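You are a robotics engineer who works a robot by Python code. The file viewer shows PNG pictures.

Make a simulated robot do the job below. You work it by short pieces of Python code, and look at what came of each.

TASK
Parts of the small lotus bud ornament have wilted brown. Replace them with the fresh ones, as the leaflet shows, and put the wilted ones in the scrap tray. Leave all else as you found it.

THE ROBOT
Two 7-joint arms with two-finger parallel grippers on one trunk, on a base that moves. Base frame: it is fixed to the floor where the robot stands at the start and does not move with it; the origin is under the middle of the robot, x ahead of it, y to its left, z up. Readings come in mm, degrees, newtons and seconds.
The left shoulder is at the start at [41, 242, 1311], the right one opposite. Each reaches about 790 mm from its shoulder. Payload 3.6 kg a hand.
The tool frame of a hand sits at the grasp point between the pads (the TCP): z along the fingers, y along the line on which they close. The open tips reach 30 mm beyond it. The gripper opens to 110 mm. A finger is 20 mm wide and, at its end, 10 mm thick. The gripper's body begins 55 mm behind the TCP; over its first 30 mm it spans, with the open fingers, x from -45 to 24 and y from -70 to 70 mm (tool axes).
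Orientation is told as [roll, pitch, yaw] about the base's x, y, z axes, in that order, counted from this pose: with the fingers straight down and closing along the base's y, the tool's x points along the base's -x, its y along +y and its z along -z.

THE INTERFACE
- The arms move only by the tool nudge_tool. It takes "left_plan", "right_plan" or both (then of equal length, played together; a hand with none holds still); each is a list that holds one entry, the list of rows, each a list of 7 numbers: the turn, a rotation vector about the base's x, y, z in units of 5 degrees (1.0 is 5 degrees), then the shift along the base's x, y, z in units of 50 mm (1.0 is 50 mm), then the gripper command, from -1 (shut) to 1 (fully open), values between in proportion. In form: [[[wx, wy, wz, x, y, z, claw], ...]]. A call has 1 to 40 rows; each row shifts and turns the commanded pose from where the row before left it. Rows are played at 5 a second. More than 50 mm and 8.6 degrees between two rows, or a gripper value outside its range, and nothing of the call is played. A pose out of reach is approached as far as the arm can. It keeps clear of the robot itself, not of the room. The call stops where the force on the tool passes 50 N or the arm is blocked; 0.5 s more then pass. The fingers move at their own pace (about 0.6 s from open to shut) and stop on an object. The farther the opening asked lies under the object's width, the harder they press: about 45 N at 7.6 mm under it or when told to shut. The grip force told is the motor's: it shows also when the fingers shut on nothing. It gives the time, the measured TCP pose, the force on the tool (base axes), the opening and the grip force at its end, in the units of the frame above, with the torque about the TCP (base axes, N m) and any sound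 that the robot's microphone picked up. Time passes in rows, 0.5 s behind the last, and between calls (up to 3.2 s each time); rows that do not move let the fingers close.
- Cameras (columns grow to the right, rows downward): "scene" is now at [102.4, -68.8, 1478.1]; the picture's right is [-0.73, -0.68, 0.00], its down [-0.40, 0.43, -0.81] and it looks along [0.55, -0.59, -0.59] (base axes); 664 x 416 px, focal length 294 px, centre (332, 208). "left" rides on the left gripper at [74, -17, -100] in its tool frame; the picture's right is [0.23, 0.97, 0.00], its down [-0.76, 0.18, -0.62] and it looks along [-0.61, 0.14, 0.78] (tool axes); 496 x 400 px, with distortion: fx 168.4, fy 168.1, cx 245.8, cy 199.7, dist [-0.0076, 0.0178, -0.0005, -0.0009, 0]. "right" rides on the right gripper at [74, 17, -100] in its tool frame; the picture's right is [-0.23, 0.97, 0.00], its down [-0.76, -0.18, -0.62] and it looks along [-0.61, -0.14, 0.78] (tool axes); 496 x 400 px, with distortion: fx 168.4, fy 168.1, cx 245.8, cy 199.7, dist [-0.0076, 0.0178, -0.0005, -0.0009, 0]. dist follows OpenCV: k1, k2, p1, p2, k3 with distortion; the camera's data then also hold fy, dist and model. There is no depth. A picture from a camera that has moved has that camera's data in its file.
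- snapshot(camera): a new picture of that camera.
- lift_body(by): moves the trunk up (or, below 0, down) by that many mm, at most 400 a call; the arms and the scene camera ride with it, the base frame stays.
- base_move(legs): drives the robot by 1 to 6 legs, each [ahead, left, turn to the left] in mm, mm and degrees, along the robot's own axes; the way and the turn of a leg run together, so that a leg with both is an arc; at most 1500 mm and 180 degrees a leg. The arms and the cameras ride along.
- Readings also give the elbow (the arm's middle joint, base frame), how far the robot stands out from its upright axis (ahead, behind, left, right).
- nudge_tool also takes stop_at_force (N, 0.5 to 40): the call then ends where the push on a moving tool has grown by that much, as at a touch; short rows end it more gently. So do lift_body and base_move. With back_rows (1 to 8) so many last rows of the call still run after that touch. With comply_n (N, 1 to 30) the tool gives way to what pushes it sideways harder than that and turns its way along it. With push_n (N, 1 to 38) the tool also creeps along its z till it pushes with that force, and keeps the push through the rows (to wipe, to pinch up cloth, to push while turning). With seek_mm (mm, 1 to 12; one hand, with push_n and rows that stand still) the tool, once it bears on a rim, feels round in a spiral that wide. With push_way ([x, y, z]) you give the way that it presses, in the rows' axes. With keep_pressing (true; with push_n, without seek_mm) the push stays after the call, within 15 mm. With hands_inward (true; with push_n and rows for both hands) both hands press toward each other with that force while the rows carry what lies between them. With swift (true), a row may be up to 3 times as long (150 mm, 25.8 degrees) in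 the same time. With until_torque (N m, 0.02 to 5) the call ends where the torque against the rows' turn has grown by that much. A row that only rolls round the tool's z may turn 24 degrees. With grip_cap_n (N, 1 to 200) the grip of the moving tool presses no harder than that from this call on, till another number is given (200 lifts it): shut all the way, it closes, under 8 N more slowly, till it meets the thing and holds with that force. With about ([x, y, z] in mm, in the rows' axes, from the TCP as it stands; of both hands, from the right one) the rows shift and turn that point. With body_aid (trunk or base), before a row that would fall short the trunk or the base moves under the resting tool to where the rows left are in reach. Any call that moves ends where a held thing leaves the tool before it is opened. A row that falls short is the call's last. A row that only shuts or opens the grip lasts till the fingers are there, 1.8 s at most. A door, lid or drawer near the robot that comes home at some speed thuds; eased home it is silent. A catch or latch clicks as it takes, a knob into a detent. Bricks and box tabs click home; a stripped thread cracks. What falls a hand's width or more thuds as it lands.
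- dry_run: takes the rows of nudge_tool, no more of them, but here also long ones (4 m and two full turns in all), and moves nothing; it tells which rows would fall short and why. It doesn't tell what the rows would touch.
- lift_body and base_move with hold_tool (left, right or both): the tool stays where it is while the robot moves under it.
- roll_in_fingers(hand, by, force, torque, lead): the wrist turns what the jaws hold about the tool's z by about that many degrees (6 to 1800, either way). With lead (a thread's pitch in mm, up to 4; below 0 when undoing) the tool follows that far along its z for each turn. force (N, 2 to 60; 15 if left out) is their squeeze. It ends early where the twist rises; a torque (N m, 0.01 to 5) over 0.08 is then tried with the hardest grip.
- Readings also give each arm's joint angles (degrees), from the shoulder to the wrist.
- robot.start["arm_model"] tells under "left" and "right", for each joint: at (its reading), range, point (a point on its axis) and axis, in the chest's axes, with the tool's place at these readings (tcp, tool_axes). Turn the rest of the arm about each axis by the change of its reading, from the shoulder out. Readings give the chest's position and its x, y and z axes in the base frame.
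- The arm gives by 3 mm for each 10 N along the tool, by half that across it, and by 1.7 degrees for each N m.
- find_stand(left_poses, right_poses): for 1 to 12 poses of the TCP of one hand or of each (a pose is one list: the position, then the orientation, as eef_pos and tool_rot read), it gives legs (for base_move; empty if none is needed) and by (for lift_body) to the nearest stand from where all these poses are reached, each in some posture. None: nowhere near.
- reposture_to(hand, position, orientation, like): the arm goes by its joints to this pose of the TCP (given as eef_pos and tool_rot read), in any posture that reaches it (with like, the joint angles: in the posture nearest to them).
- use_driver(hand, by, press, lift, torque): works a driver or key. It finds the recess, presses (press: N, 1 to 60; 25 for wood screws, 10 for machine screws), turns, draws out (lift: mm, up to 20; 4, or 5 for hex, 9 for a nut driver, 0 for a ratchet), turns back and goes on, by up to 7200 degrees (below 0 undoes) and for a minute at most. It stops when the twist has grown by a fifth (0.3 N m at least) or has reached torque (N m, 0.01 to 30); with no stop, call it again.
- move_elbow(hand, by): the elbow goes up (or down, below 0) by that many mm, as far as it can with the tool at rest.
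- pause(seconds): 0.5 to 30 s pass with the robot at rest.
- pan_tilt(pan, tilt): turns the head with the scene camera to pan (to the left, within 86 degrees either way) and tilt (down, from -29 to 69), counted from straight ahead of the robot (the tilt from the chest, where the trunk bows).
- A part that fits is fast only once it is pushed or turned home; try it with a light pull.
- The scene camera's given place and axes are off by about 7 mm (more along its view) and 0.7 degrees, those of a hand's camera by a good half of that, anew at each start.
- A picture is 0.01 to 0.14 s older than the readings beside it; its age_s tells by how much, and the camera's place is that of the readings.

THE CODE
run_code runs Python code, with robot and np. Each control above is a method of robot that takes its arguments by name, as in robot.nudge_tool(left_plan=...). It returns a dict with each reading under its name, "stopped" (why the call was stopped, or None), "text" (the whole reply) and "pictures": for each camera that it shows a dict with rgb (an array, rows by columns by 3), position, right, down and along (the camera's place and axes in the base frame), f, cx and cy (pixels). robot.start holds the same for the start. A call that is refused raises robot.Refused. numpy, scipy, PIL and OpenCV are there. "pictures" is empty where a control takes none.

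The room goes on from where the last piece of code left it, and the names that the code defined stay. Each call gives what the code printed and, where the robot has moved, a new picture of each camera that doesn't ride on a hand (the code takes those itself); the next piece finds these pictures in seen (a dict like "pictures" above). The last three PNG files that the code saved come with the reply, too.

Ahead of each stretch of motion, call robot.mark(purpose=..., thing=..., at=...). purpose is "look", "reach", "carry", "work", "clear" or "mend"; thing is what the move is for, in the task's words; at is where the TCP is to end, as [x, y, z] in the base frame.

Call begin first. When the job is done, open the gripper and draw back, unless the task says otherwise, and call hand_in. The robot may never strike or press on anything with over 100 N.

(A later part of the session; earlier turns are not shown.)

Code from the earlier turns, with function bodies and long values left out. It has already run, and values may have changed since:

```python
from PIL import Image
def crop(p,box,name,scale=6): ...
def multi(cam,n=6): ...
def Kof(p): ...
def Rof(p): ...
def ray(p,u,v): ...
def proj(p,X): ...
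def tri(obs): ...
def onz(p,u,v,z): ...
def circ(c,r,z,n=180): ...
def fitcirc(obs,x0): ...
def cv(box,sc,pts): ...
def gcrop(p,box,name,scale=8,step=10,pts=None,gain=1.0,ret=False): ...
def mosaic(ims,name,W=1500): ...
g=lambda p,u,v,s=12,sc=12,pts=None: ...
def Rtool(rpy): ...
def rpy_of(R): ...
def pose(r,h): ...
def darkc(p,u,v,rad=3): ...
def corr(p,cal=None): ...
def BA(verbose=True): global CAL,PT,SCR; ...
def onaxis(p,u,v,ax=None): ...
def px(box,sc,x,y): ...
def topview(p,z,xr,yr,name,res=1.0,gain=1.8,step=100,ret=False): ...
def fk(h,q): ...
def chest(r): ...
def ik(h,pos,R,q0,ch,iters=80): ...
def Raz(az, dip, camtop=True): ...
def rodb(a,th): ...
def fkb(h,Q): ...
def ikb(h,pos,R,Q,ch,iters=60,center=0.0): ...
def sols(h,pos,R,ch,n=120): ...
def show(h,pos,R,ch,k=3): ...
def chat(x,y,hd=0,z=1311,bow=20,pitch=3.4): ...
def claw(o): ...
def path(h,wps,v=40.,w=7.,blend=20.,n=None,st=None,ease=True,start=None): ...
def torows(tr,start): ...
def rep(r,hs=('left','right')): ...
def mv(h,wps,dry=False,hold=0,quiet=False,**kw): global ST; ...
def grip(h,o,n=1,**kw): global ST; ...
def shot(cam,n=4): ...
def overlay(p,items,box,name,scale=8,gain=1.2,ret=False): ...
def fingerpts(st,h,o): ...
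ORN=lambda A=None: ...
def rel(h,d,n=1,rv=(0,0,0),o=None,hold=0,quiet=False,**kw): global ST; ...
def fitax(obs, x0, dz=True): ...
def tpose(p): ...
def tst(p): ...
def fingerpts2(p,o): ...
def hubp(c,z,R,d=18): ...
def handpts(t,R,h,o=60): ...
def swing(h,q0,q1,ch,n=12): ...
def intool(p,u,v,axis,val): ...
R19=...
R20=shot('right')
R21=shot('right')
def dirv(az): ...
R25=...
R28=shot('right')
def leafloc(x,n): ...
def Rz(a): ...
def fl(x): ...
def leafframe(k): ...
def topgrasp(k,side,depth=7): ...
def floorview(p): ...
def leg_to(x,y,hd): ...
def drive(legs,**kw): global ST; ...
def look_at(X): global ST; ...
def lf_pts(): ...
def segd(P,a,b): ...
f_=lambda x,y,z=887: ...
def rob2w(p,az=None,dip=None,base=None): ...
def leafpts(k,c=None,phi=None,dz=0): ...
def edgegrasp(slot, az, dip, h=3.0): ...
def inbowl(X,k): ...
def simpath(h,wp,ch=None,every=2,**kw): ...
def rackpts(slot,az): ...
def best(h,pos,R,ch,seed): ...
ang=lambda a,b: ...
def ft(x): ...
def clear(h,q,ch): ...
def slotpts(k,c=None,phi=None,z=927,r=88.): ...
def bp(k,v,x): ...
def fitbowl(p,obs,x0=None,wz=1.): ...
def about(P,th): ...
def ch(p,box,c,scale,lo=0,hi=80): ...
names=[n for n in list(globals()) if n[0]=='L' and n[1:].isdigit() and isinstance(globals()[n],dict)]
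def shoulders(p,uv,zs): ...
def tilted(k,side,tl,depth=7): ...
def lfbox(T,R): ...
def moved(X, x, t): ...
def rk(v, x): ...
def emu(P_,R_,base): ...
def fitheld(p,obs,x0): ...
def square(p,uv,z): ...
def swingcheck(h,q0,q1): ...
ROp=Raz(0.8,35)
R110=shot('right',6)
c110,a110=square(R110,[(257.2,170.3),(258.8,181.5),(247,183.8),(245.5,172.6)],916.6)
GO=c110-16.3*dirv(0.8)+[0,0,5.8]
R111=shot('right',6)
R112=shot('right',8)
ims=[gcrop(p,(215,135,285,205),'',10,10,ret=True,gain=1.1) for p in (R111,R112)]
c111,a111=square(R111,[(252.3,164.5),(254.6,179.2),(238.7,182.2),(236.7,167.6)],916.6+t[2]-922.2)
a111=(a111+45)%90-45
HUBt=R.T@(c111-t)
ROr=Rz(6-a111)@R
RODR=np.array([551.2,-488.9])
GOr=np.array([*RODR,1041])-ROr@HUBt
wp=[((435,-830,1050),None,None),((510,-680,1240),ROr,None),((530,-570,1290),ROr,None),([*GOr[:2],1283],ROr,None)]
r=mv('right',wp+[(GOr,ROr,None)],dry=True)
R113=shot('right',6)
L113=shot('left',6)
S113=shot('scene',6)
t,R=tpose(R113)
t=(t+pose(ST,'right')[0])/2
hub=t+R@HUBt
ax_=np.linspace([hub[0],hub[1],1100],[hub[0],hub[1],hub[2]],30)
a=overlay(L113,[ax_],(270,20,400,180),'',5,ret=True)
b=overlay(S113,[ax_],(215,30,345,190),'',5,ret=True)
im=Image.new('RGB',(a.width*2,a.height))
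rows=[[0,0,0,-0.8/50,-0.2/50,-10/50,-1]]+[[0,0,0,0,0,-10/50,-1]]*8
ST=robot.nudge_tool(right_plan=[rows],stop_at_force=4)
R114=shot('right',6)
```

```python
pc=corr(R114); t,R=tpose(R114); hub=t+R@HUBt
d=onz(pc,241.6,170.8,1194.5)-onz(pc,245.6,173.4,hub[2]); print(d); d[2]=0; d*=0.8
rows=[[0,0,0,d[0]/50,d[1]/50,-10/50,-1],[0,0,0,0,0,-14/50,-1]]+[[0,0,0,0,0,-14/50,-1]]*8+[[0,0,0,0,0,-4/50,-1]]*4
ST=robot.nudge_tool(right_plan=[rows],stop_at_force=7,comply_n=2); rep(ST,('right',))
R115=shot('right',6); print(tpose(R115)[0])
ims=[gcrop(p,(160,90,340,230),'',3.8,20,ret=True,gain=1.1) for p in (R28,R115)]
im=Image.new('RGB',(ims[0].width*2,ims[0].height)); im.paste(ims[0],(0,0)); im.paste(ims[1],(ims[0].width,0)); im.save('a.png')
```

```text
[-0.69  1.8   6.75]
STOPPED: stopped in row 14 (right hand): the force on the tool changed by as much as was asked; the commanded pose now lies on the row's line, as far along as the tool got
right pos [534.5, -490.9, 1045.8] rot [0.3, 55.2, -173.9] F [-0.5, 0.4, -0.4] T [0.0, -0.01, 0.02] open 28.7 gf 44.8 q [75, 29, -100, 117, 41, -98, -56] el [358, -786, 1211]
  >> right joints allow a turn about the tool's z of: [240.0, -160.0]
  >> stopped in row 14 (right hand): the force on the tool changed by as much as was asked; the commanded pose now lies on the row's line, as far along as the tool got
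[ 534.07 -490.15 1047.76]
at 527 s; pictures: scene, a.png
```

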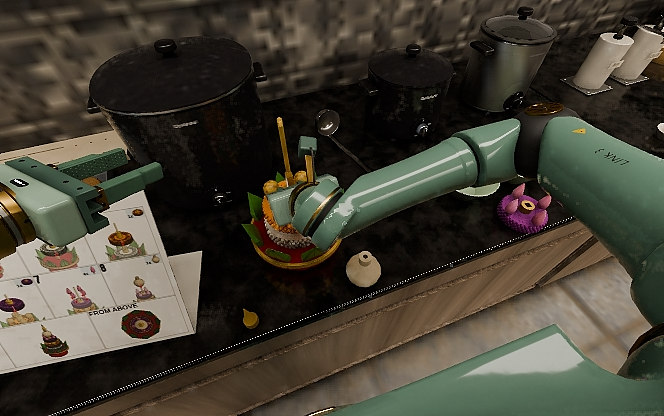

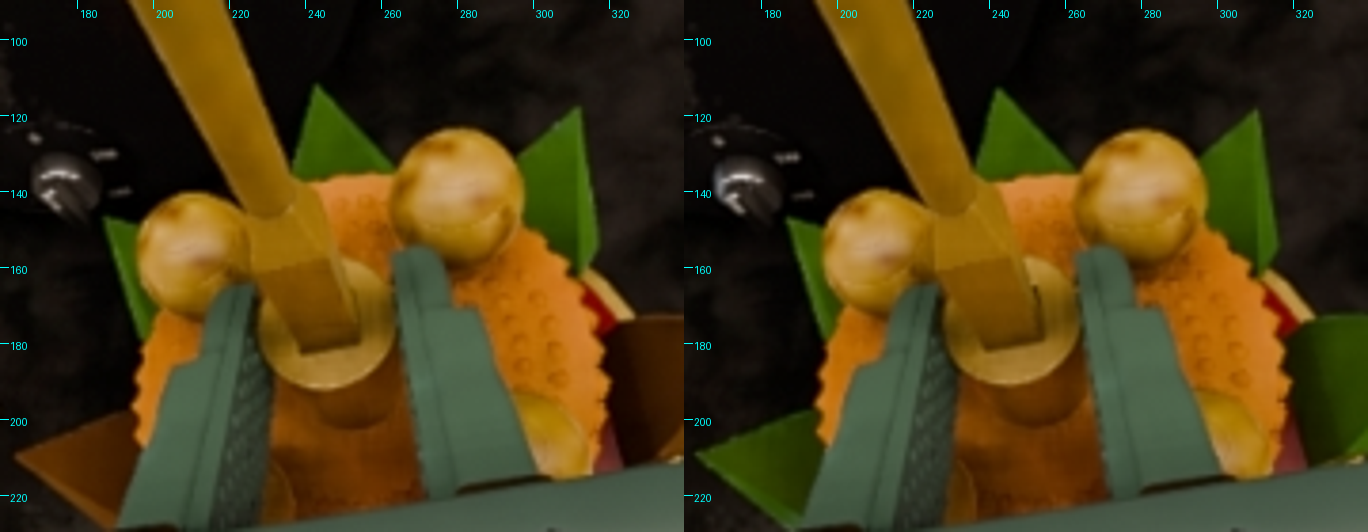

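```python
RPp=Raz(-10.4,35); GP=np.array([421.6,-1034.5,905.6]); PREP=GP-20*dirv(-10.4)+[0,0,60]
wp=[((520,-492,1085),None,38),((490,-500,1115),None,38),((465,-620,1100),None,37),((420,-950,1020),RPp,37),(PREP,RPp,37)]
simpath('right',wp,blend=12); r=mv('right',wp+[(GP,RPp,37)],dry=True,blend=12)
RPr=Raz(6.2,35); GPr=np.array([535,-491,1095.5])
r=mv('right',wp+[(GP,RPp,37),((430,-1000,1020),RPp,37),((510,-680,1240),RPr,37),((530,-570,1275),RPr,37),(GPr+[0,0,175],RPr,37),(GPr,RPr,37)],dry=True,v=49,blend=8)
ims=[gcrop(p,(170,100,330,240),'',4.2,20,ret=True,gain=1.1) for p in (R19,R20,R21,R25)]
im=Image.new('RGB',(ims[0].width*2,ims[0].height*2))
for i,x in enumerate(ims): im.paste(x,((i%2)*x.width,(i//2)*x.height))
im.save('a.png')
```

```text
[ 508. -495. 1096.] [78, 31, -96, 127, 51, -109, -53] [0.] {'lf': [587, 340, 241, 195], 'rod': [199, 125, 74, 41], 'el': [360, -799, 1227]}
[ 479. -551. 1109.] [78, 43, -96, 138, 50, -108, -54] [0.] {'lf': [633, 402, 302, 254], 'rod': [240, 168, 109, 49], 'el': [327, -855, 1239]}
[ 464. -627. 1098.] [78, 60, -100, 144, 38, -93, -63] [0.] {'lf': [651, 467, 379, 331], 'rod': [286, 222, 145, 112], 'el': [257, -922, 1254]}
[ 454. -702. 1080.] [76, 76, -103, 144, 27, -77, -69] [0.] {'lf': [651, 524, 454, 399], 'rod': [333, 280, 197, 184], 'el': [183, -960, 1270]}
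[ 443. -778. 1062.] [74, 89, -105, 139, 17, -60, -73] [0.] {'lf': [651, 583, 530, 469], 'rod': [386, 342, 261, 256], 'el': [117, -975, 1288]}
[ 433. -853. 1044.] [73, 97, -107, 131, 7, -45, -74] [0.] {'lf': [651, 642, 606, 540], 'rod': [442, 407, 328, 323], 'el': [73, -976, 1303]}
[ 423. -928. 1025.] [73, 101, -110, 121, -3, -32, -70] [0.] {'lf': [651, 703, 681, 612], 'rod': [500, 474, 398, 393], 'el': [51, -974, 1310]}
[ 410. -996.  989.] [82, 101, -123, 107, -28, -20, -52] [0.] {'lf': [651, 763, 749, 678], 'rod': [561, 539, 465, 460], 'el': [48, -974, 1299]}
[  402. -1031.   966.] [97, 100, -139, 97, -54, -15, -30] [0.] {'lf': [651, 796, 785, 714], 'rod': [595, 574, 501, 496], 'el': [50, -973, 1283]}
20 rows: every row is in reach
35 rows: right hand would fall short: row 6 (row 6: joint 4 at its end (1 is at the shoulder); short by 24.0 mm and 1.0 degrees; another posture of the arm reaches the last pose; with body_aid the robot looks for a place from which the rows are in reach)
at 527 s; pictures: scene, a.png
```

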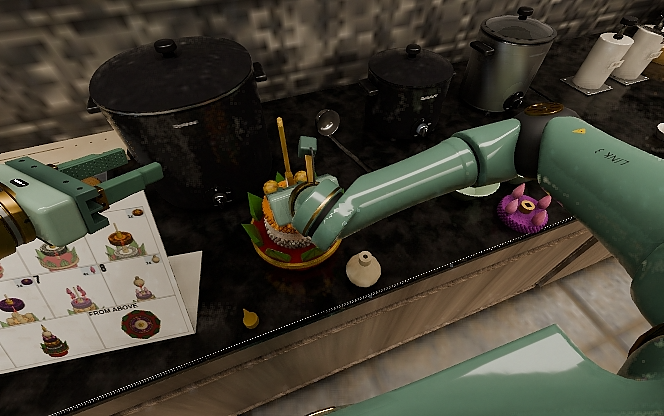

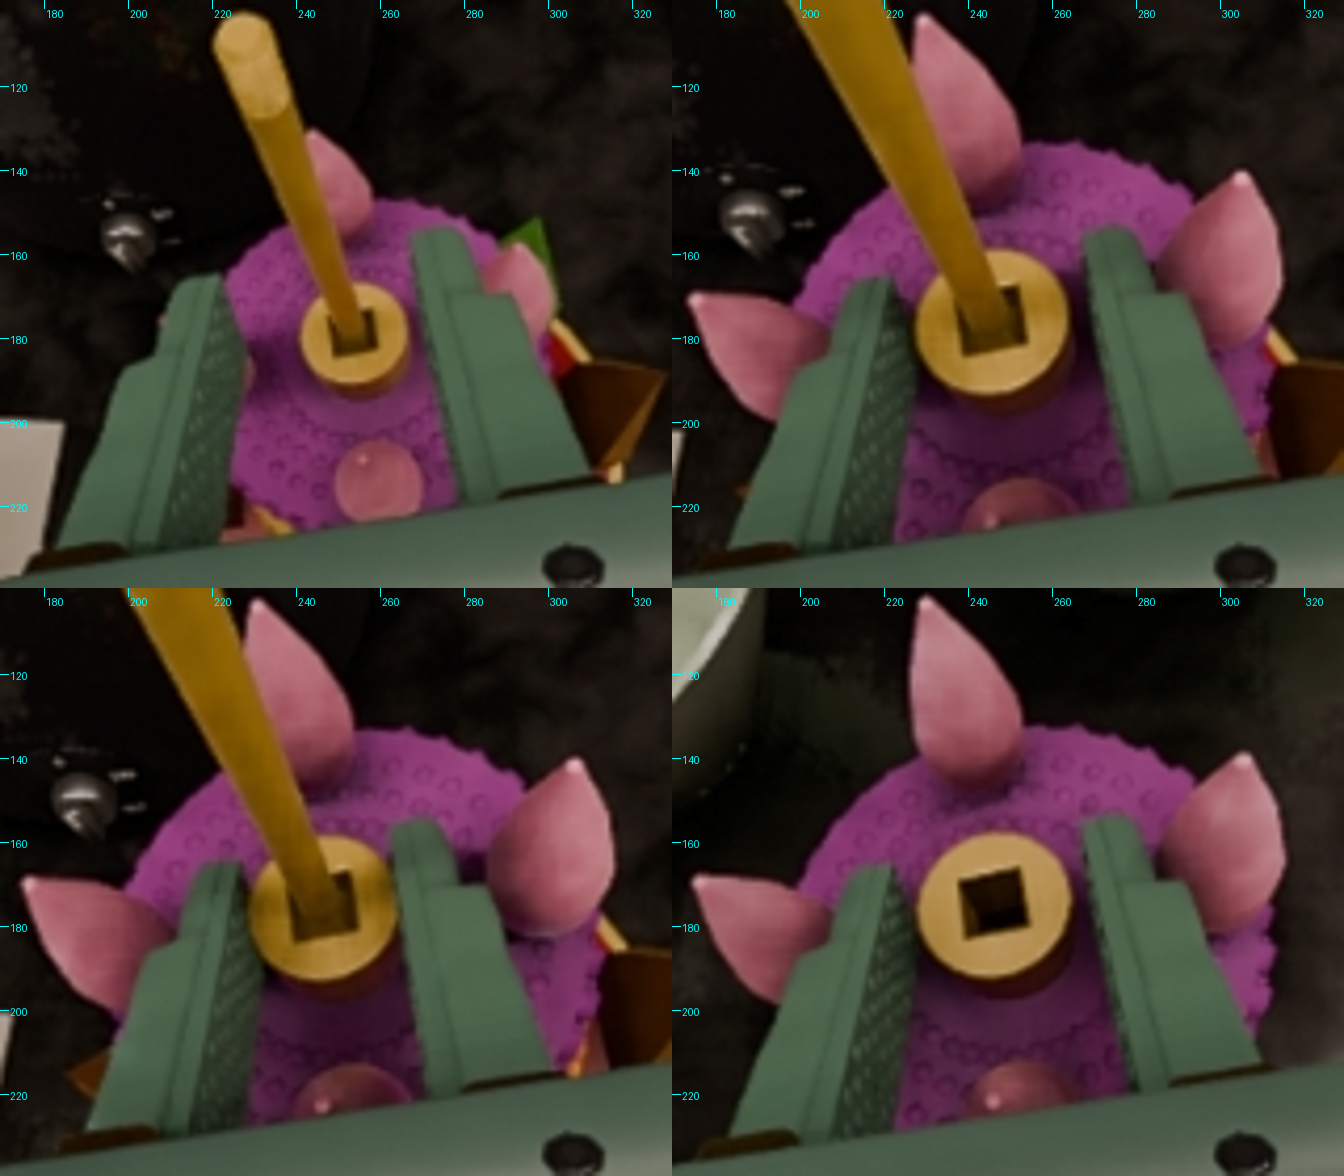

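```python
wp=[((520,-492,1085),None,38),((494,-498,1115),None,38),((495,-640,1095),None,37),((428,-950,1020),RPp,37),(PREP,RPp,37)]
r=mv('right',wp+[(GP,RPp,37)],dry=True,blend=12); assert 'every row is in reach' in r['text']
robot.mark(purpose='clear',thing='orange tier',at=[494,-498,1115])
grip('right',38)
robot.mark(purpose='reach',thing='purple tier',at=GP.tolist())
mv('right',wp,blend=12)
R116=shot('right',6); print(tpose(R116)[0])
PH=np.array([438,-1037.5,896])
overlay(R116,[circ(PH[:2],14.5,PH[2]),fingerpts2(R116,37)],(195,130,305,230),'a.png',10)
S116=shot('scene'); gcrop(S116,(230,150,370,290),'b.png',7,20,gain=1.3)
```

```text
20 rows: every row is in reach
right pos [535.0, -490.8, 1045.3] rot [0.5, 55.2, -173.8] F [0.4, -0.3, 0.2] T [-0.07, -0.01, -0.01] open 37.9 gf 0.0 q [75, 29, -100, 117, 41, -98, -56] el [359, -792, 1210]
  >> right joints allow a turn about the tool's z of: [240.0, -160.0]
right pos [400.7, -1032.8, 966.7] rot [-0.5, 55.2, 169.6] F [-0.5, -0.1, -0.1] T [0.0, -0.02, 0.0] open 37.9 gf 0.0 q [82, 100, -125, 98, -59, -16, -23] el [50, -974, 1288]
  >> right joints allow a turn about the tool's z of: [220.0, -160.0]
   err [-1.2 -1.9  1.1] [ 0.2 -0.2  0.4]
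[  400.48 -1031.49   967.03]
at 532 s; pictures: scene, a.png, b.png
```

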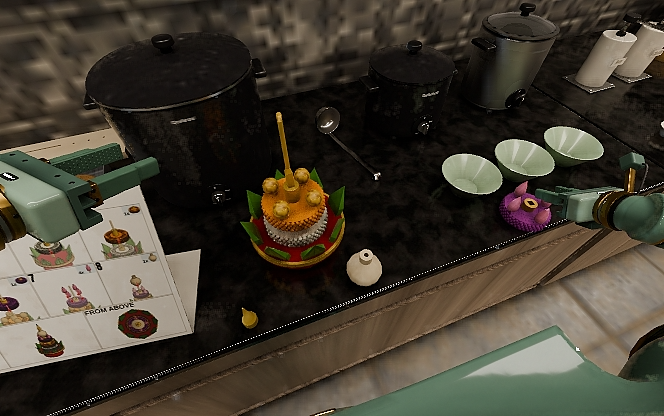

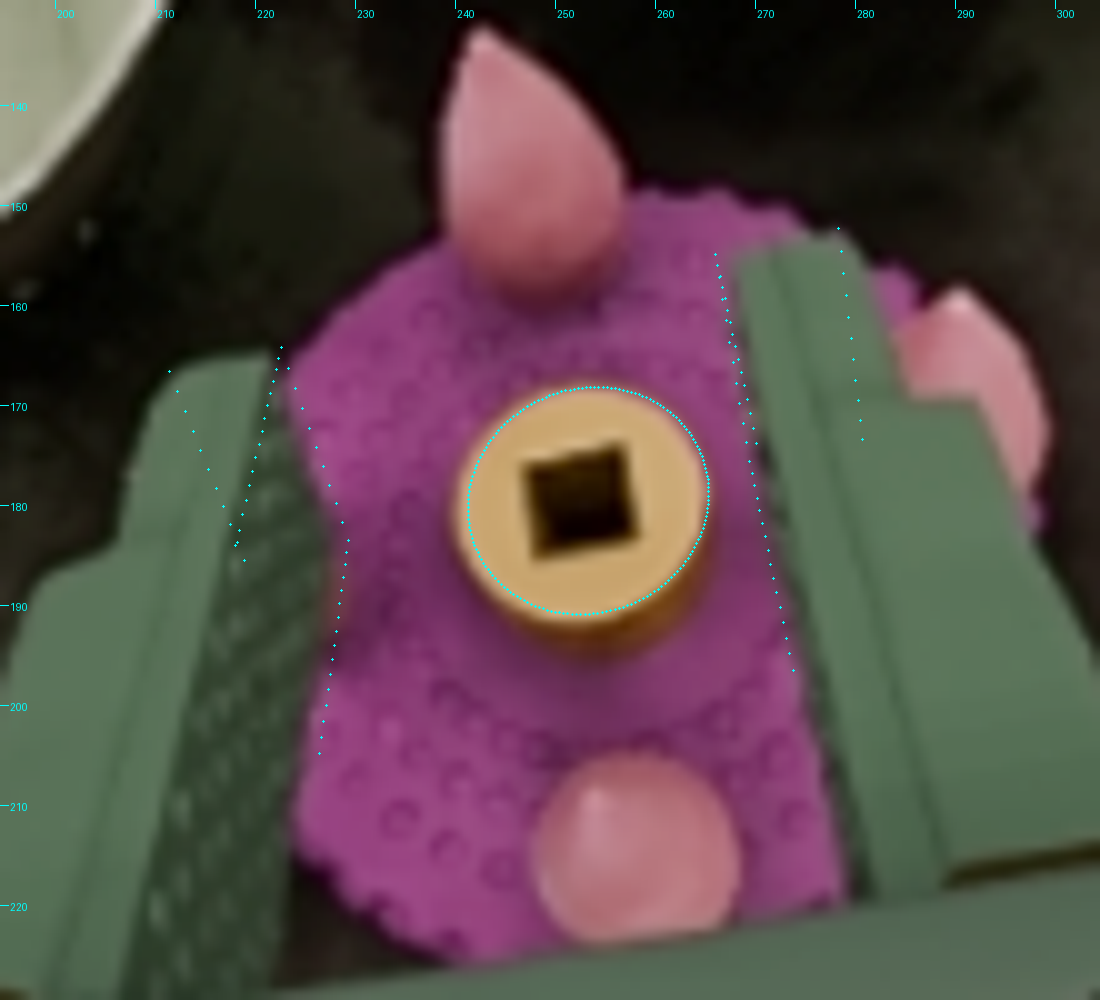

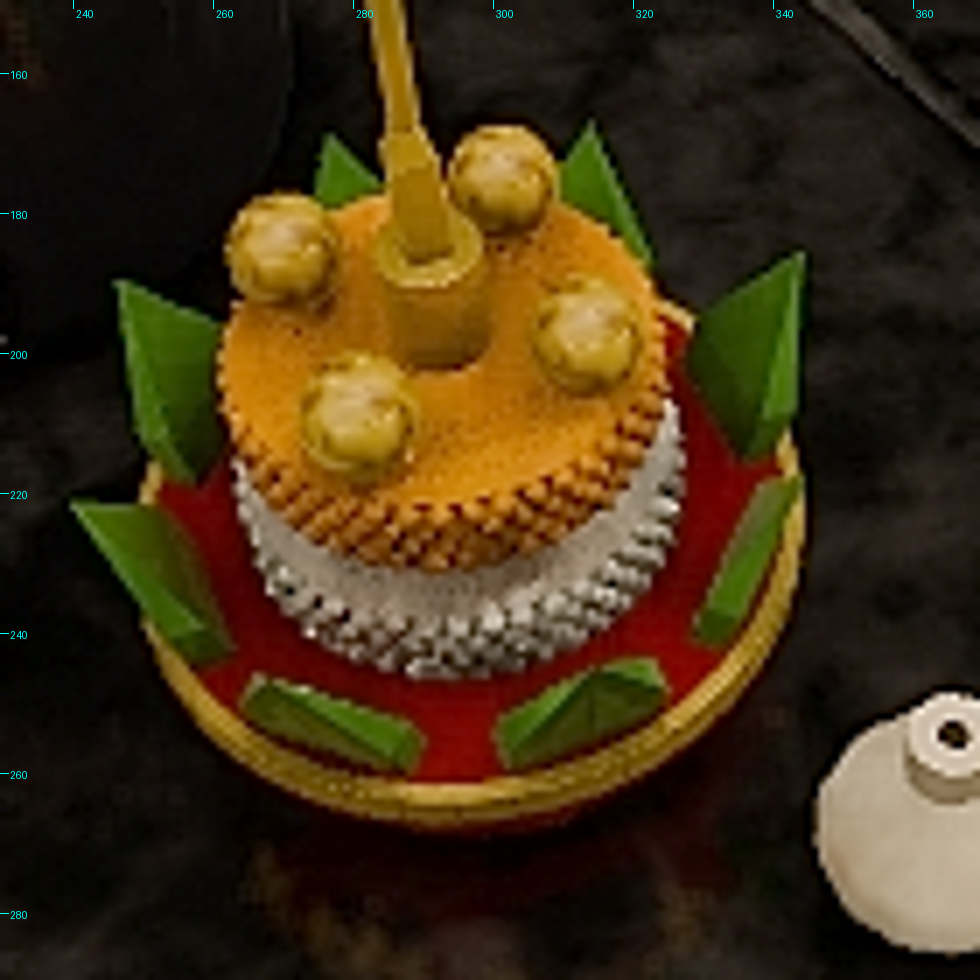

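```python
c116,a116=square(R116,[(257,173.6),(258.5,183.3),(247.8,185.5),(246.6,175.8)],896)
GP=c116-16.4*dirv(-10.4)+[0,0,9.6]; print(GP)
mv('right',[(GP,RPp,36.5)],v=15,start=tpose(R116),stop_at_force=5)
R117a=shot('right',4)
assert not ST['stopped']
grip('right',0,grip_cap_n=45)
R117=shot('right',6)
robot.mark(purpose='carry',thing='purple tier onto the rod',at=GPr.tolist())
rel('right',[0,0,25],n=2)
R118=shot('right',8); print(tpose(R117)[0],tpose(R118)[0])
ims=[gcrop(p,(215,135,285,205),'',10,10,ret=True,gain=1.1) for p in (R117,R118)]
im=Image.new('RGB',(ims[0].width*2,ims[0].height)); im.paste(ims[0],(0,0)); im.paste(ims[1],(ims[0].width,0)); im.save('a.png')
gcrop(R118,(170,100,330,240),'b.png',4.2,20)
```

```text
centre [  438.2 -1036.6   896. ] half diag [9.1 8.9 9.2 8.9] faces at 79.9
[  422.06 -1033.66   905.6 ]
right pos [422.0, -1033.9, 905.6] rot [0.2, 54.7, 169.8] F [-0.1, -1.2, -0.6] T [-0.02, 0.01, 0.02] open 36.6 gf 0.1 q [75, 87, -130, 87, -61, -28, -5] el [121, -975, 1261]
  >> right joints allow a turn about the tool's z of: [180.0, -170.0]
   err [-0.1 -0.2  0. ] [-0.1  0.3  0. ]
right pos [422.2, -1034.1, 905.4] rot [0.5, 54.8, 169.9] F [0.1, 0.3, 1.3] T [-0.14, 0.01, 0.0] open 28.7 gf 44.8 q [75, 86, -130, 87, -61, -28, -5] el [124, -974, 1263]
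  >> right joints allow a turn about the tool's z of: [180.0, -160.0]
right pos [423.1, -1033.3, 930.9] rot [0.2, 54.6, 169.6] F [0.3, 0.1, -1.6] T [0.01, 0.02, 0.02] open 28.7 gf 45.2 q [76, 89, -127, 90, -60, -24, -11] el [105, -970, 1274]
  >> right joints allow a turn about the tool's z of: [180.0, -160.0]
[  423.64 -1033.3    907.27] [  423.13 -1032.8    931.75]
at 536 s; pictures: scene, a.png, b.png
```

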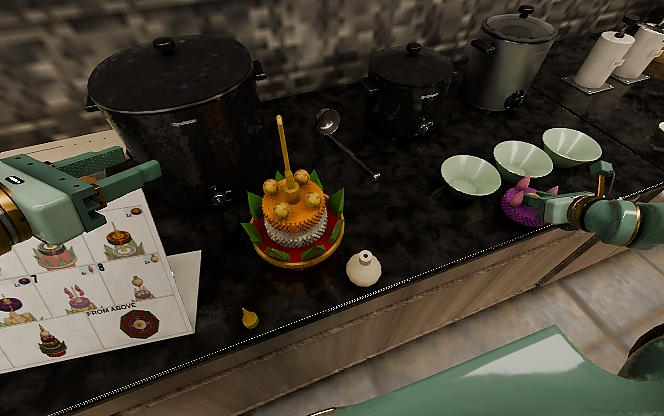

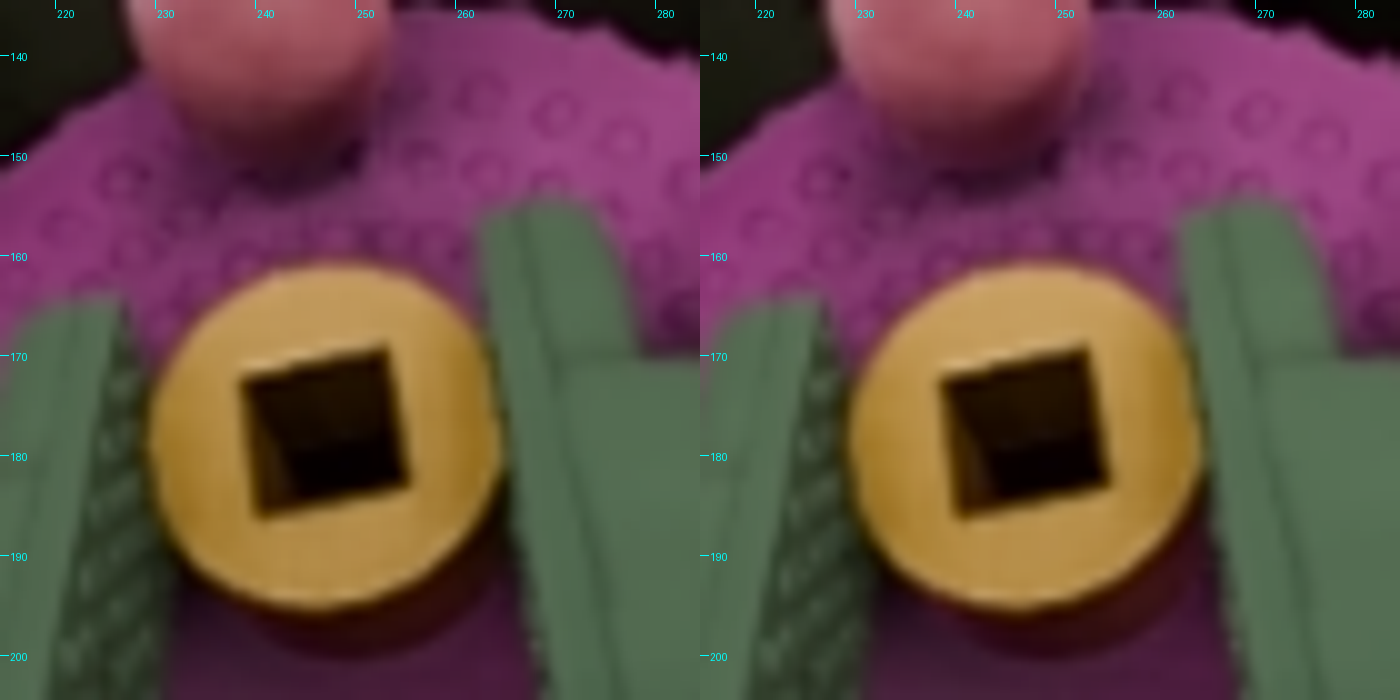

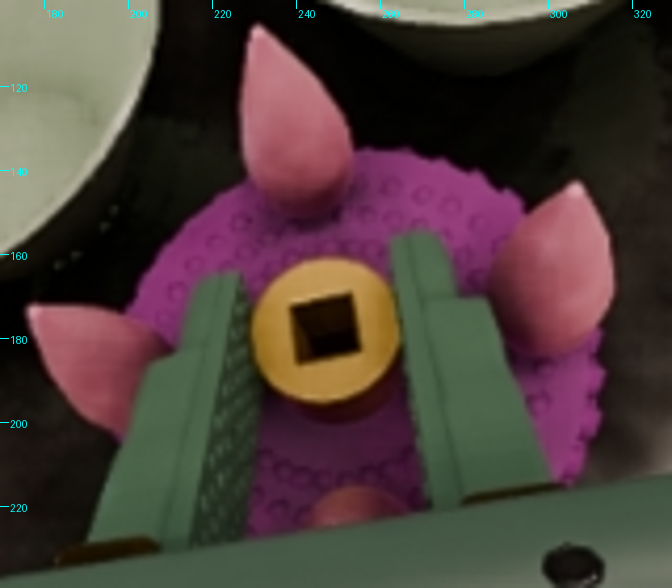

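```python
t,R=tpose(R117)
c117,a117=square(R117,[(253.2,168.8),(255.6,183.1),(240.3,186.5),(238.1,172.3)],896+t[2]-906)
a117=(a117+45)%90-45
HUBt=R.T@(c117-t); RPr=Rz(6-a117)@R; RODR=np.array([551.0,-488.9]); GPr=np.array([*RODR,1086])-RPr@HUBt; print(HUBt,GPr,rpy_of(RPr))
wp=[((426,-1025,1020),None,None),((518,-690,1230),RPr,None),((532,-570,1274),RPr,None),([*GPr[:2],1267],RPr,None)]
simpath('right',wp); r=mv('right',wp+[(GPr,RPr,None)],dry=True); assert 'every row is in reach' in r['text']
mv('right',wp)
R119=shot('right',6); L119=shot('left',6); S119=shot('scene',6); print(tpose(R119)[0])
t,R=tpose(R119); t=(t+pose(ST,'right')[0])/2; hub=t+R@HUBt; print('hub',hub)
ax_=np.linspace([hub[0],hub[1],1100],[hub[0],hub[1],hub[2]],30)
a=overlay(L119,[ax_],(270,20,400,180),'',5,ret=True); b=overlay(S119,[ax_],(215,30,345,190),'',5,ret=True)
im=Image.new('RGB',(a.width*2,a.height)); im.paste(a,(0,0)); im.paste(b,(a.width,0)); im.save('a.png')
```

```text
centre [  437.8 -1036.1   897.3] half diag [9.  8.8 9.  8.9] faces at 80.8
[ 0.11  0.08 17.52] [ 536.65 -489.94 1096.  ] [   0.33   54.83 -175.13]
[  425. -1028.   988.] [76, 98, -116, 99, -38, -14, -42] [0.] {'lf': [649, 787, 778, 707], 'rod': [580, 562, 490, 485], 'el': [64, -975, 1297]}
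[ 436. -989. 1042.] [54, 103, -88, 111, -4, -17, -72] [0.] {'lf': [649, 758, 740, 671], 'rod': [546, 525, 451, 447], 'el': [54, -973, 1330]}
[ 453. -927. 1081.] [43, 104, -71, 122, 16, -27, -84] [0.] {'lf': [649, 707, 677, 610], 'rod': [491, 465, 389, 384], 'el': [62, -971, 1346]}
[ 470. -864. 1121.] [39, 102, -58, 130, 34, -39, -93] [0.] {'lf': [649, 656, 612, 550], 'rod': [436, 404, 326, 322], 'el': [76, -973, 1343]}
[ 487. -802. 1160.] [41, 93, -46, 136, 51, -57, -99] [0.] {'lf': [649, 608, 550, 494], 'rod': [387, 345, 265, 260], 'el': [105, -975, 1311]}
[ 504. -739. 1199.] [48, 77, -40, 137, 66, -81, -99] [0.] {'lf': [649, 565, 491, 441], 'rod': [345, 290, 210, 205], 'el': [165, -962, 1255]}
[ 519. -675. 1235.] [61, 59, -42, 136, 76, -103, -92] [0.] {'lf': [649, 524, 435, 387], 'rod': [310, 243, 164, 146], 'el': [245, -922, 1226]}
[ 528. -605. 1261.] [72, 44, -50, 133, 82, -121, -78] [0.] {'lf': [637, 479, 377, 328], 'rod': [280, 202, 128, 85], 'el': [317, -865, 1232]}
[ 534. -531. 1271.] [79, 30, -58, 126, 85, -131, -66] [0.] {'lf': [590, 430, 315, 265], 'rod': [256, 172, 115, 50], 'el': [365, -801, 1248]}
[ 537. -490. 1267.] [81, 23, -62, 122, 84, -134, -61] [0.] {'lf': [553, 401, 278, 228], 'rod': [239, 161, 108, 61], 'el': [381, -763, 1252]}
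24 rows: every row is in reach
right pos [536.9, -489.0, 1268.5] rot [0.5, 55.1, -175.2] F [0.5, -0.6, -1.3] T [0.01, -0.01, 0.01] open 28.7 gf 45.0 q [86, 25, -68, 122, 82, -128, -60] el [379, -776, 1278]
  >> right joints allow a turn about the tool's z of: [280.0, -110.0]
   err [0.3 0.9 1.5] [-0.1 -0.3 -0.2]
[ 537.06 -488.18 1268.64]
hub [ 551.4  -487.57 1258.66]
at 541 s; pictures: scene, a.png
```

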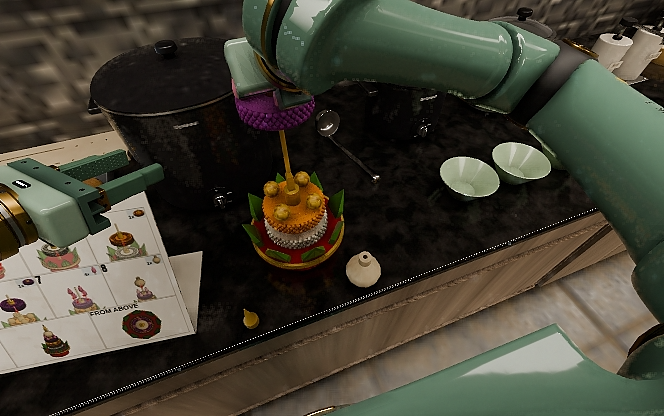

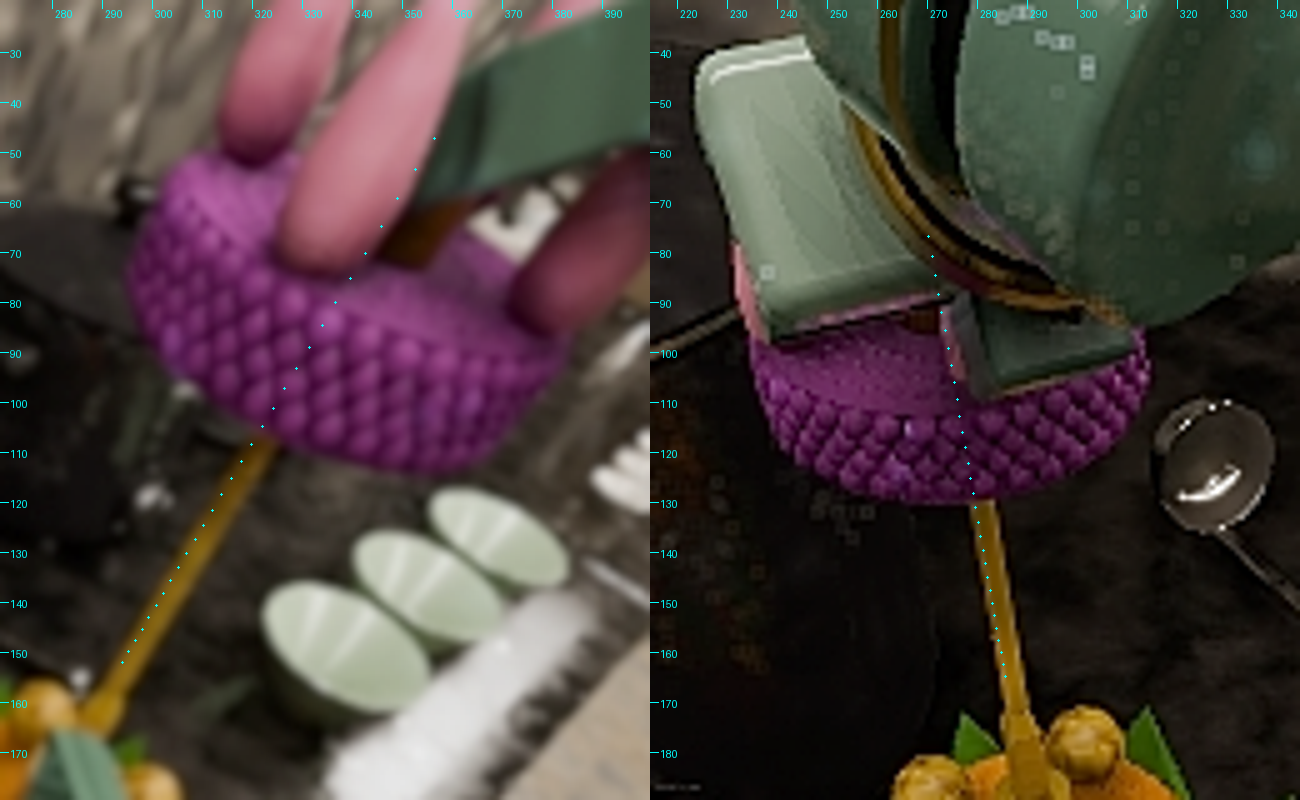

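```python
rows=[[0,0,0,-1.0/50,-0.3/50,-10/50,-1]]+[[0,0,0,0,0,-11/50,-1]]*6
ST=robot.nudge_tool(right_plan=[rows],stop_at_force=4); rep(ST,('right',))
R120=shot('right',6); print(tpose(R120)[0]); gcrop(R120,(215,135,285,205),'c.png',12,10)
```

```text
right pos [535.3, -490.2, 1191.9] rot [0.4, 55.2, -175.2] F [-0.1, 0.2, -2.0] T [0.0, 0.04, -0.01] open 28.7 gf 45.1 q [76, 27, -74, 124, 67, -121, -62] el [365, -783, 1229]
  >> right joints allow a turn about the tool's z of: [220.0, -120.0]
[ 535.4  -490.06 1191.81]
at 544 s; pictures: scene, c.png
```

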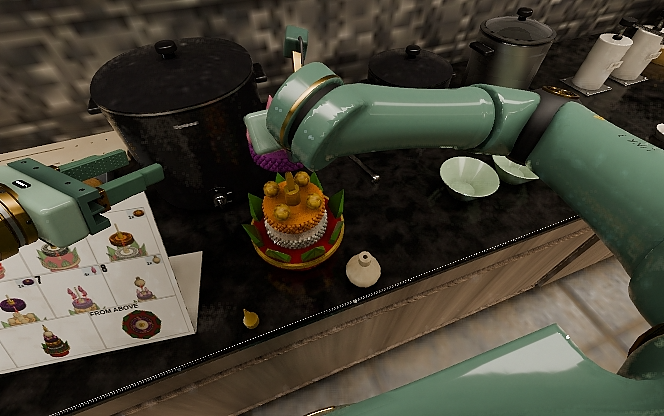

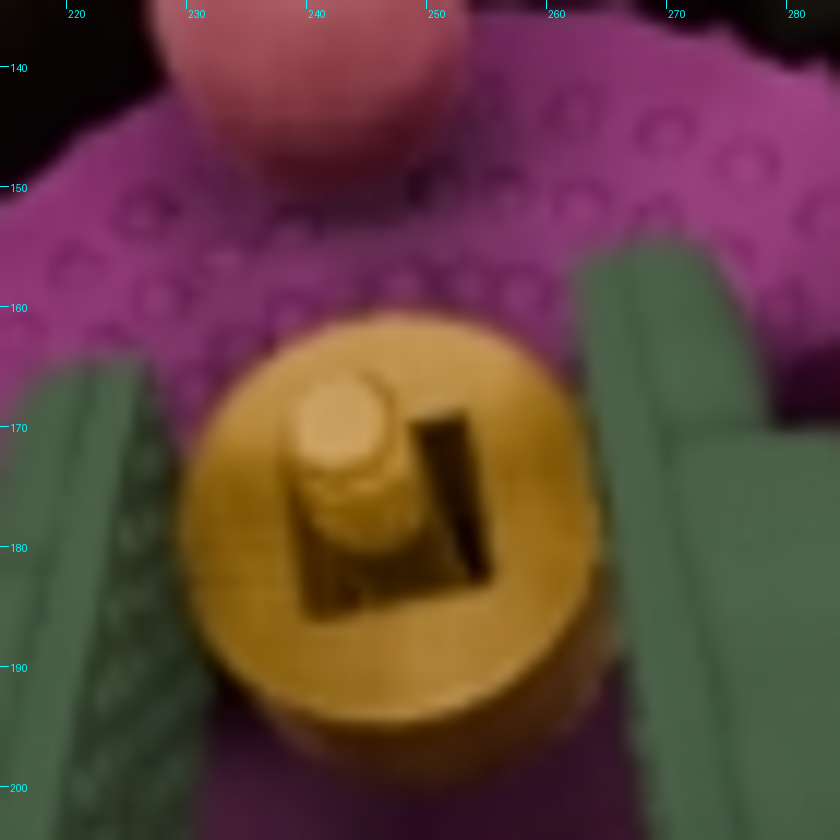

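```python
pc=corr(R120); t,R=tpose(R120); hub=t+R@HUBt
d=onz(pc,242.8,169.3,1194.5)-onz(pc,246.8,177.7,hub[2]); print(d); d[2]=0; d*=0.8
rows=[[0,0,0,d[0]/50,d[1]/50,-10/50,-1]]+[[0,0,0,0,0,-13/50,-1]]*6+[[0,0,0,0,0,-4/50,-1]]*4
ST=robot.nudge_tool(right_plan=[rows],stop_at_force=7,comply_n=2); rep(ST,('right',))
R121=shot('right',6); print(tpose(R121)[0])
ims=[gcrop(p,(160,90,340,230),'',3.8,20,ret=True,gain=1.1) for p in (R21,R121)]
im=Image.new('RGB',(ims[0].width*2,ims[0].height)); im.paste(ims[0],(0,0)); im.paste(ims[1],(ims[0].width,0)); im.save('a.png')
```

```text
[ 1.57  0.66 12.61]
STOPPED: stopped in row 11 (right hand): the force on the tool changed by as much as was asked; the commanded pose now lies on the row's line, as far along as the tool got
right pos [536.8, -490.6, 1096.4] rot [0.4, 55.4, -175.4] F [-0.1, -0.6, 1.0] T [-0.01, -0.04, 0.02] open 28.7 gf 44.6 q [67, 29, -83, 120, 47, -108, -64] el [346, -787, 1183]
  >> right joints allow a turn about the tool's z of: [200.0, -150.0]
  >> stopped in row 11 (right hand): the force on the tool changed by as much as was asked; the commanded pose now lies on the row's line, as far along as the tool got
[ 535.55 -489.54 1097.1 ]
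at 549 s; pictures: scene, a.png
```

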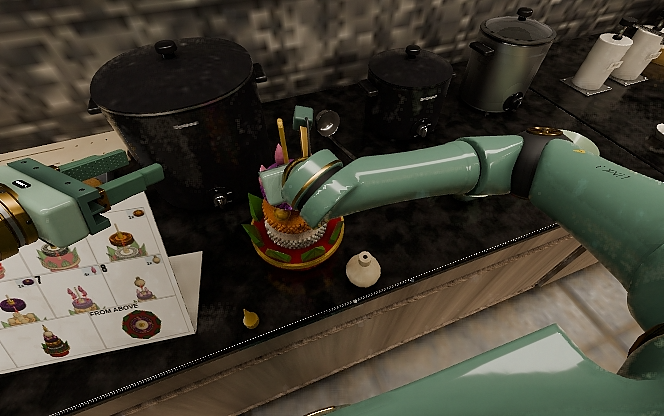

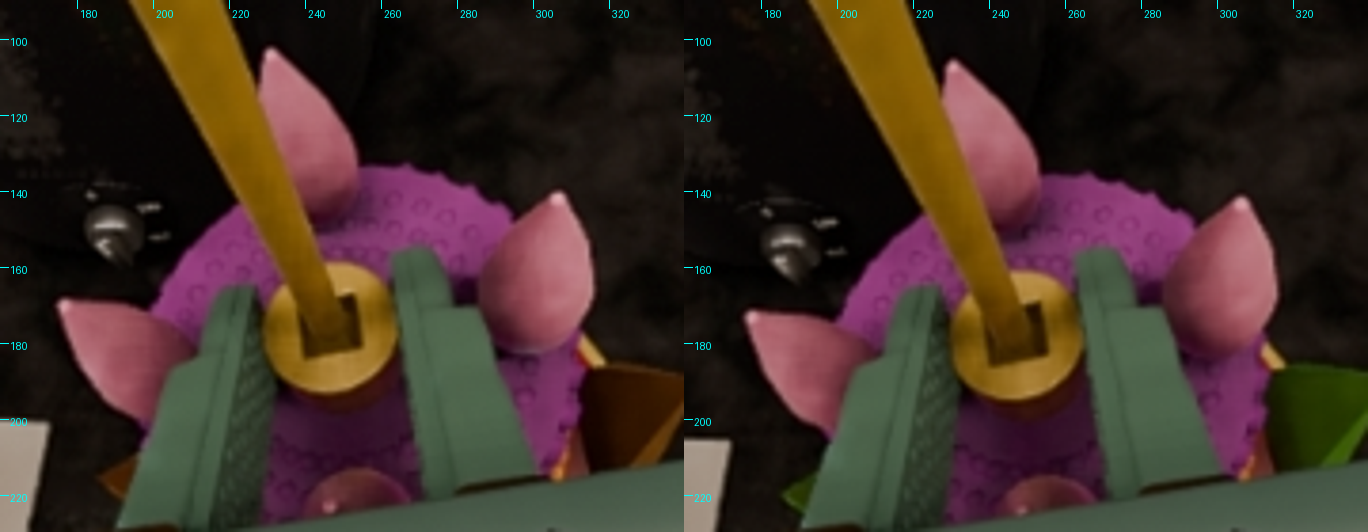

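```python
RB=Raz(-25,90); GB=np.array([414.3,-593.5,961.5]); PREB=GB+[0,0,45]
P0=pose(ST,'right')[0]
wp=[(P0+[-18,-1.5,57],None,36.5),((488,-505,1190),Raz(2,45),38),((440,-585,1130),Raz(-15,75),40),(PREB+[0,0,30],RB,40),(PREB,RB,40)]
simpath('right',wp,blend=12); r=mv('right',wp+[(GB,RB,40)],dry=True,blend=12)
RB2=Raz(-25,90)
r=mv('right',wp+[(GB,RB,40),((420,-595,1100),RB,40),((470,-570,1290),RB2,40),((551,-489,1320),RB2,40),((551,-489,1199),RB2,40)],dry=True,v=49,blend=8)
for n in names:
    p=globals()[n]
    try:
        t=tpose(p)[0]
        if abs(p['st']['left_tool_rot'][1])<3 and abs(p['st']['left_tool_rot'][0])<3: print(n,t.round(1),p['st']['left_tool_rot'],p['st']['left_opening'],np.round(p['st']['left_joint angles']).astype(int).tolist())
    except Exception as e: pass
```

```text
[ 531. -491. 1115.] [68, 29, -81, 123, 51, -112, -63] [0.] {'lf': [576, 326, 234, 185], 'rod': [178, 102, 51, 40], 'el': [349, -789, 1190]}
[ 500. -500. 1176.] [73, 28, -72, 129, 78, -132, -53] [0.] {'lf': [572, 372, 256, 208], 'rod': [221, 135, 84, 39], 'el': [362, -785, 1218]}
[ 475. -527. 1173.] [78, 31, -71, 130, 101, -138, -41] [0.] {'lf': [592, 394, 288, 240], 'rod': [233, 152, 95, 48], 'el': [361, -802, 1243]}
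[ 456. -559. 1150.] [79, 36, -71, 129, 112, -136, -37] [0.] {'lf': [615, 402, 320, 269], 'rod': [224, 157, 87, 74], 'el': [347, -827, 1249]}
[ 437. -586. 1118.] [76, 41, -71, 127, 118, -132, -36] [0.] {'lf': [630, 404, 348, 286], 'rod': [207, 164, 93, 90], 'el': [330, -849, 1241]}
[ 418. -592. 1048.] [64, 43, -70, 123, 113, -125, -39] [0.] {'lf': [634, 384, 353, 288], 'rod': [177, 170, 101, 97], 'el': [306, -856, 1195]}
[ 414. -594. 1006.] [57, 42, -69, 120, 106, -121, -43] [0.] {'lf': [634, 375, 353, 283], 'rod': [172, 171, 103, 99], 'el': [292, -854, 1168]}
14 rows: every row is in reach
26 rows: every row is in reach
L0 [ 449.5  -32.7 1324.6] [-0.03  0.15  0.05] 109.9 [126, 1, -99, 67, -96, 117, -154]
L2 [ 449.9 -449.5 1325.2] [-0.03  0.13  0.03] 109.9 [126, 1, -99, 67, -96, 117, -154]
L9 [ 549.3 -489.4 1213.9] [-0.15 -0.06 -4.82] 42.4 [115, -9, -108, 56, -93, 103, -157]
L10 [ 550.1 -490.  1221. ] [ -0.3    0.44 175.16] 42.3 [116, -10, -110, 55, -91, 103, 22]
L11 [ 551.  -490.8 1227. ] [  0.5    0.82 -54.64] 27.5 [117, -11, -110, 52, -90, 105, 150]
L12 [ 398.6 -348.7  903.3] [  0.15  -0.17 -60.04] 27.5 [59, 25, -92, 106, -156, 100, 172]
L13 [ 548.2 -490.9 1200.5] [ -0.22   0.14 -85.01] 38.5 [102, -8, -87, 56, -125, 119, 119]
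L14 [ 550.6 -489.2 1199. ] [-0.1, 0.1, -85.1] 24.6 [102, -8, -87, 56, -125, 119, 119]
L15 [ 411.7 -593.1  983. ] [-0.2, 0.2, -85.1] 24.6 [74, -20, -95, 64, -138, 101, 149]
L16 [ 414.3 -593.5  961.5] [-0.2, 0.2, -85.1] 24.6 [72, -21, -96, 61, -139, 98, 149]
L17 [ 414.6 -593.7  961.1] [-0.2, 0.2, -85.1] 32.5 [72, -21, -96, 60, -139, 98, 148]
L18 [ 335.2 -289.  1131. ] [-0.1, 0.2, -119.7] 49.6 [94, 39, -88, 140, -124, 111, 124]
L19 [ 334.2 -288.7 1129.8] [-0.1, 0.2, -119.7] 49.6 [93, 39, -88, 140, -125, 112, 124]
L20 [ 334.3 -288.7 1129.8] [-0.2, 0.2, -119.7] 49.6 [93, 39, -88, 140, -125, 112, 124]
L23 [ 334.2 -289.  1129.9] [-0.2, 0.3, -119.7] 49.6 [93, 39, -88, 140, -125, 112, 124]
L26 [ 334.2 -288.7 1129.8] [-0.1, 0.2, -119.7] 49.6 [93, 39, -88, 140, -125, 112, 124]
L30 [ 334.1 -288.8 1129.9] [-0.2, 0.3, -119.7] 49.6 [93, 39, -88, 140, -125, 112, 124]
at 549 s; pictures: scene
```

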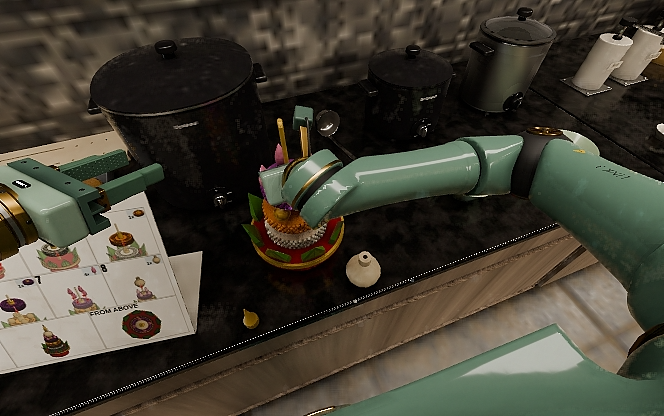

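```python
robot.mark(purpose='clear',thing='purple tier',at=[488,-505,1190])
grip('right',36.5)
robot.mark(purpose='reach',thing='white lotus bud',at=GB.tolist())
mv('right',wp,blend=12,v=35)
R122=shot('right',6); print(tpose(R122)[0])
overlay(R122,[circ([414.3,-593.3],12,946),fingerpts2(R122,40)],(195,110,305,210),'a.png',10)
S122=shot('scene'); gcrop(S122,(230,110,370,290),'b.png',6,20,gain=1.3)
```

```text
right pos [536.9, -491.6, 1096.7] rot [0.4, 55.4, -175.4] F [-0.3, 0.9, 0.0] T [-0.02, -0.01, -0.02] open 36.3 gf 0.1 q [67, 29, -83, 120, 47, -108, -64] el [347, -787, 1185]
  >> right joints allow a turn about the tool's z of: [200.0, -150.0]
right pos [415.1, -592.7, 1006.2] rot [-0.2, -0.1, 155.0] F [0.2, 0.0, -0.3] T [0.0, -0.02, -0.02] open 39.5 gf 0.0 q [60, 43, -73, 120, 106, -118, -44] el [298, -859, 1180]
  >> right joints allow a turn about the tool's z of: [220.0, -140.0]
   err [ 0.8  0.8 -0.3] [ 0.2  0.  -0. ]
[ 414.56 -591.06 1005.94]
at 553 s; pictures: scene, a.png, b.png
```

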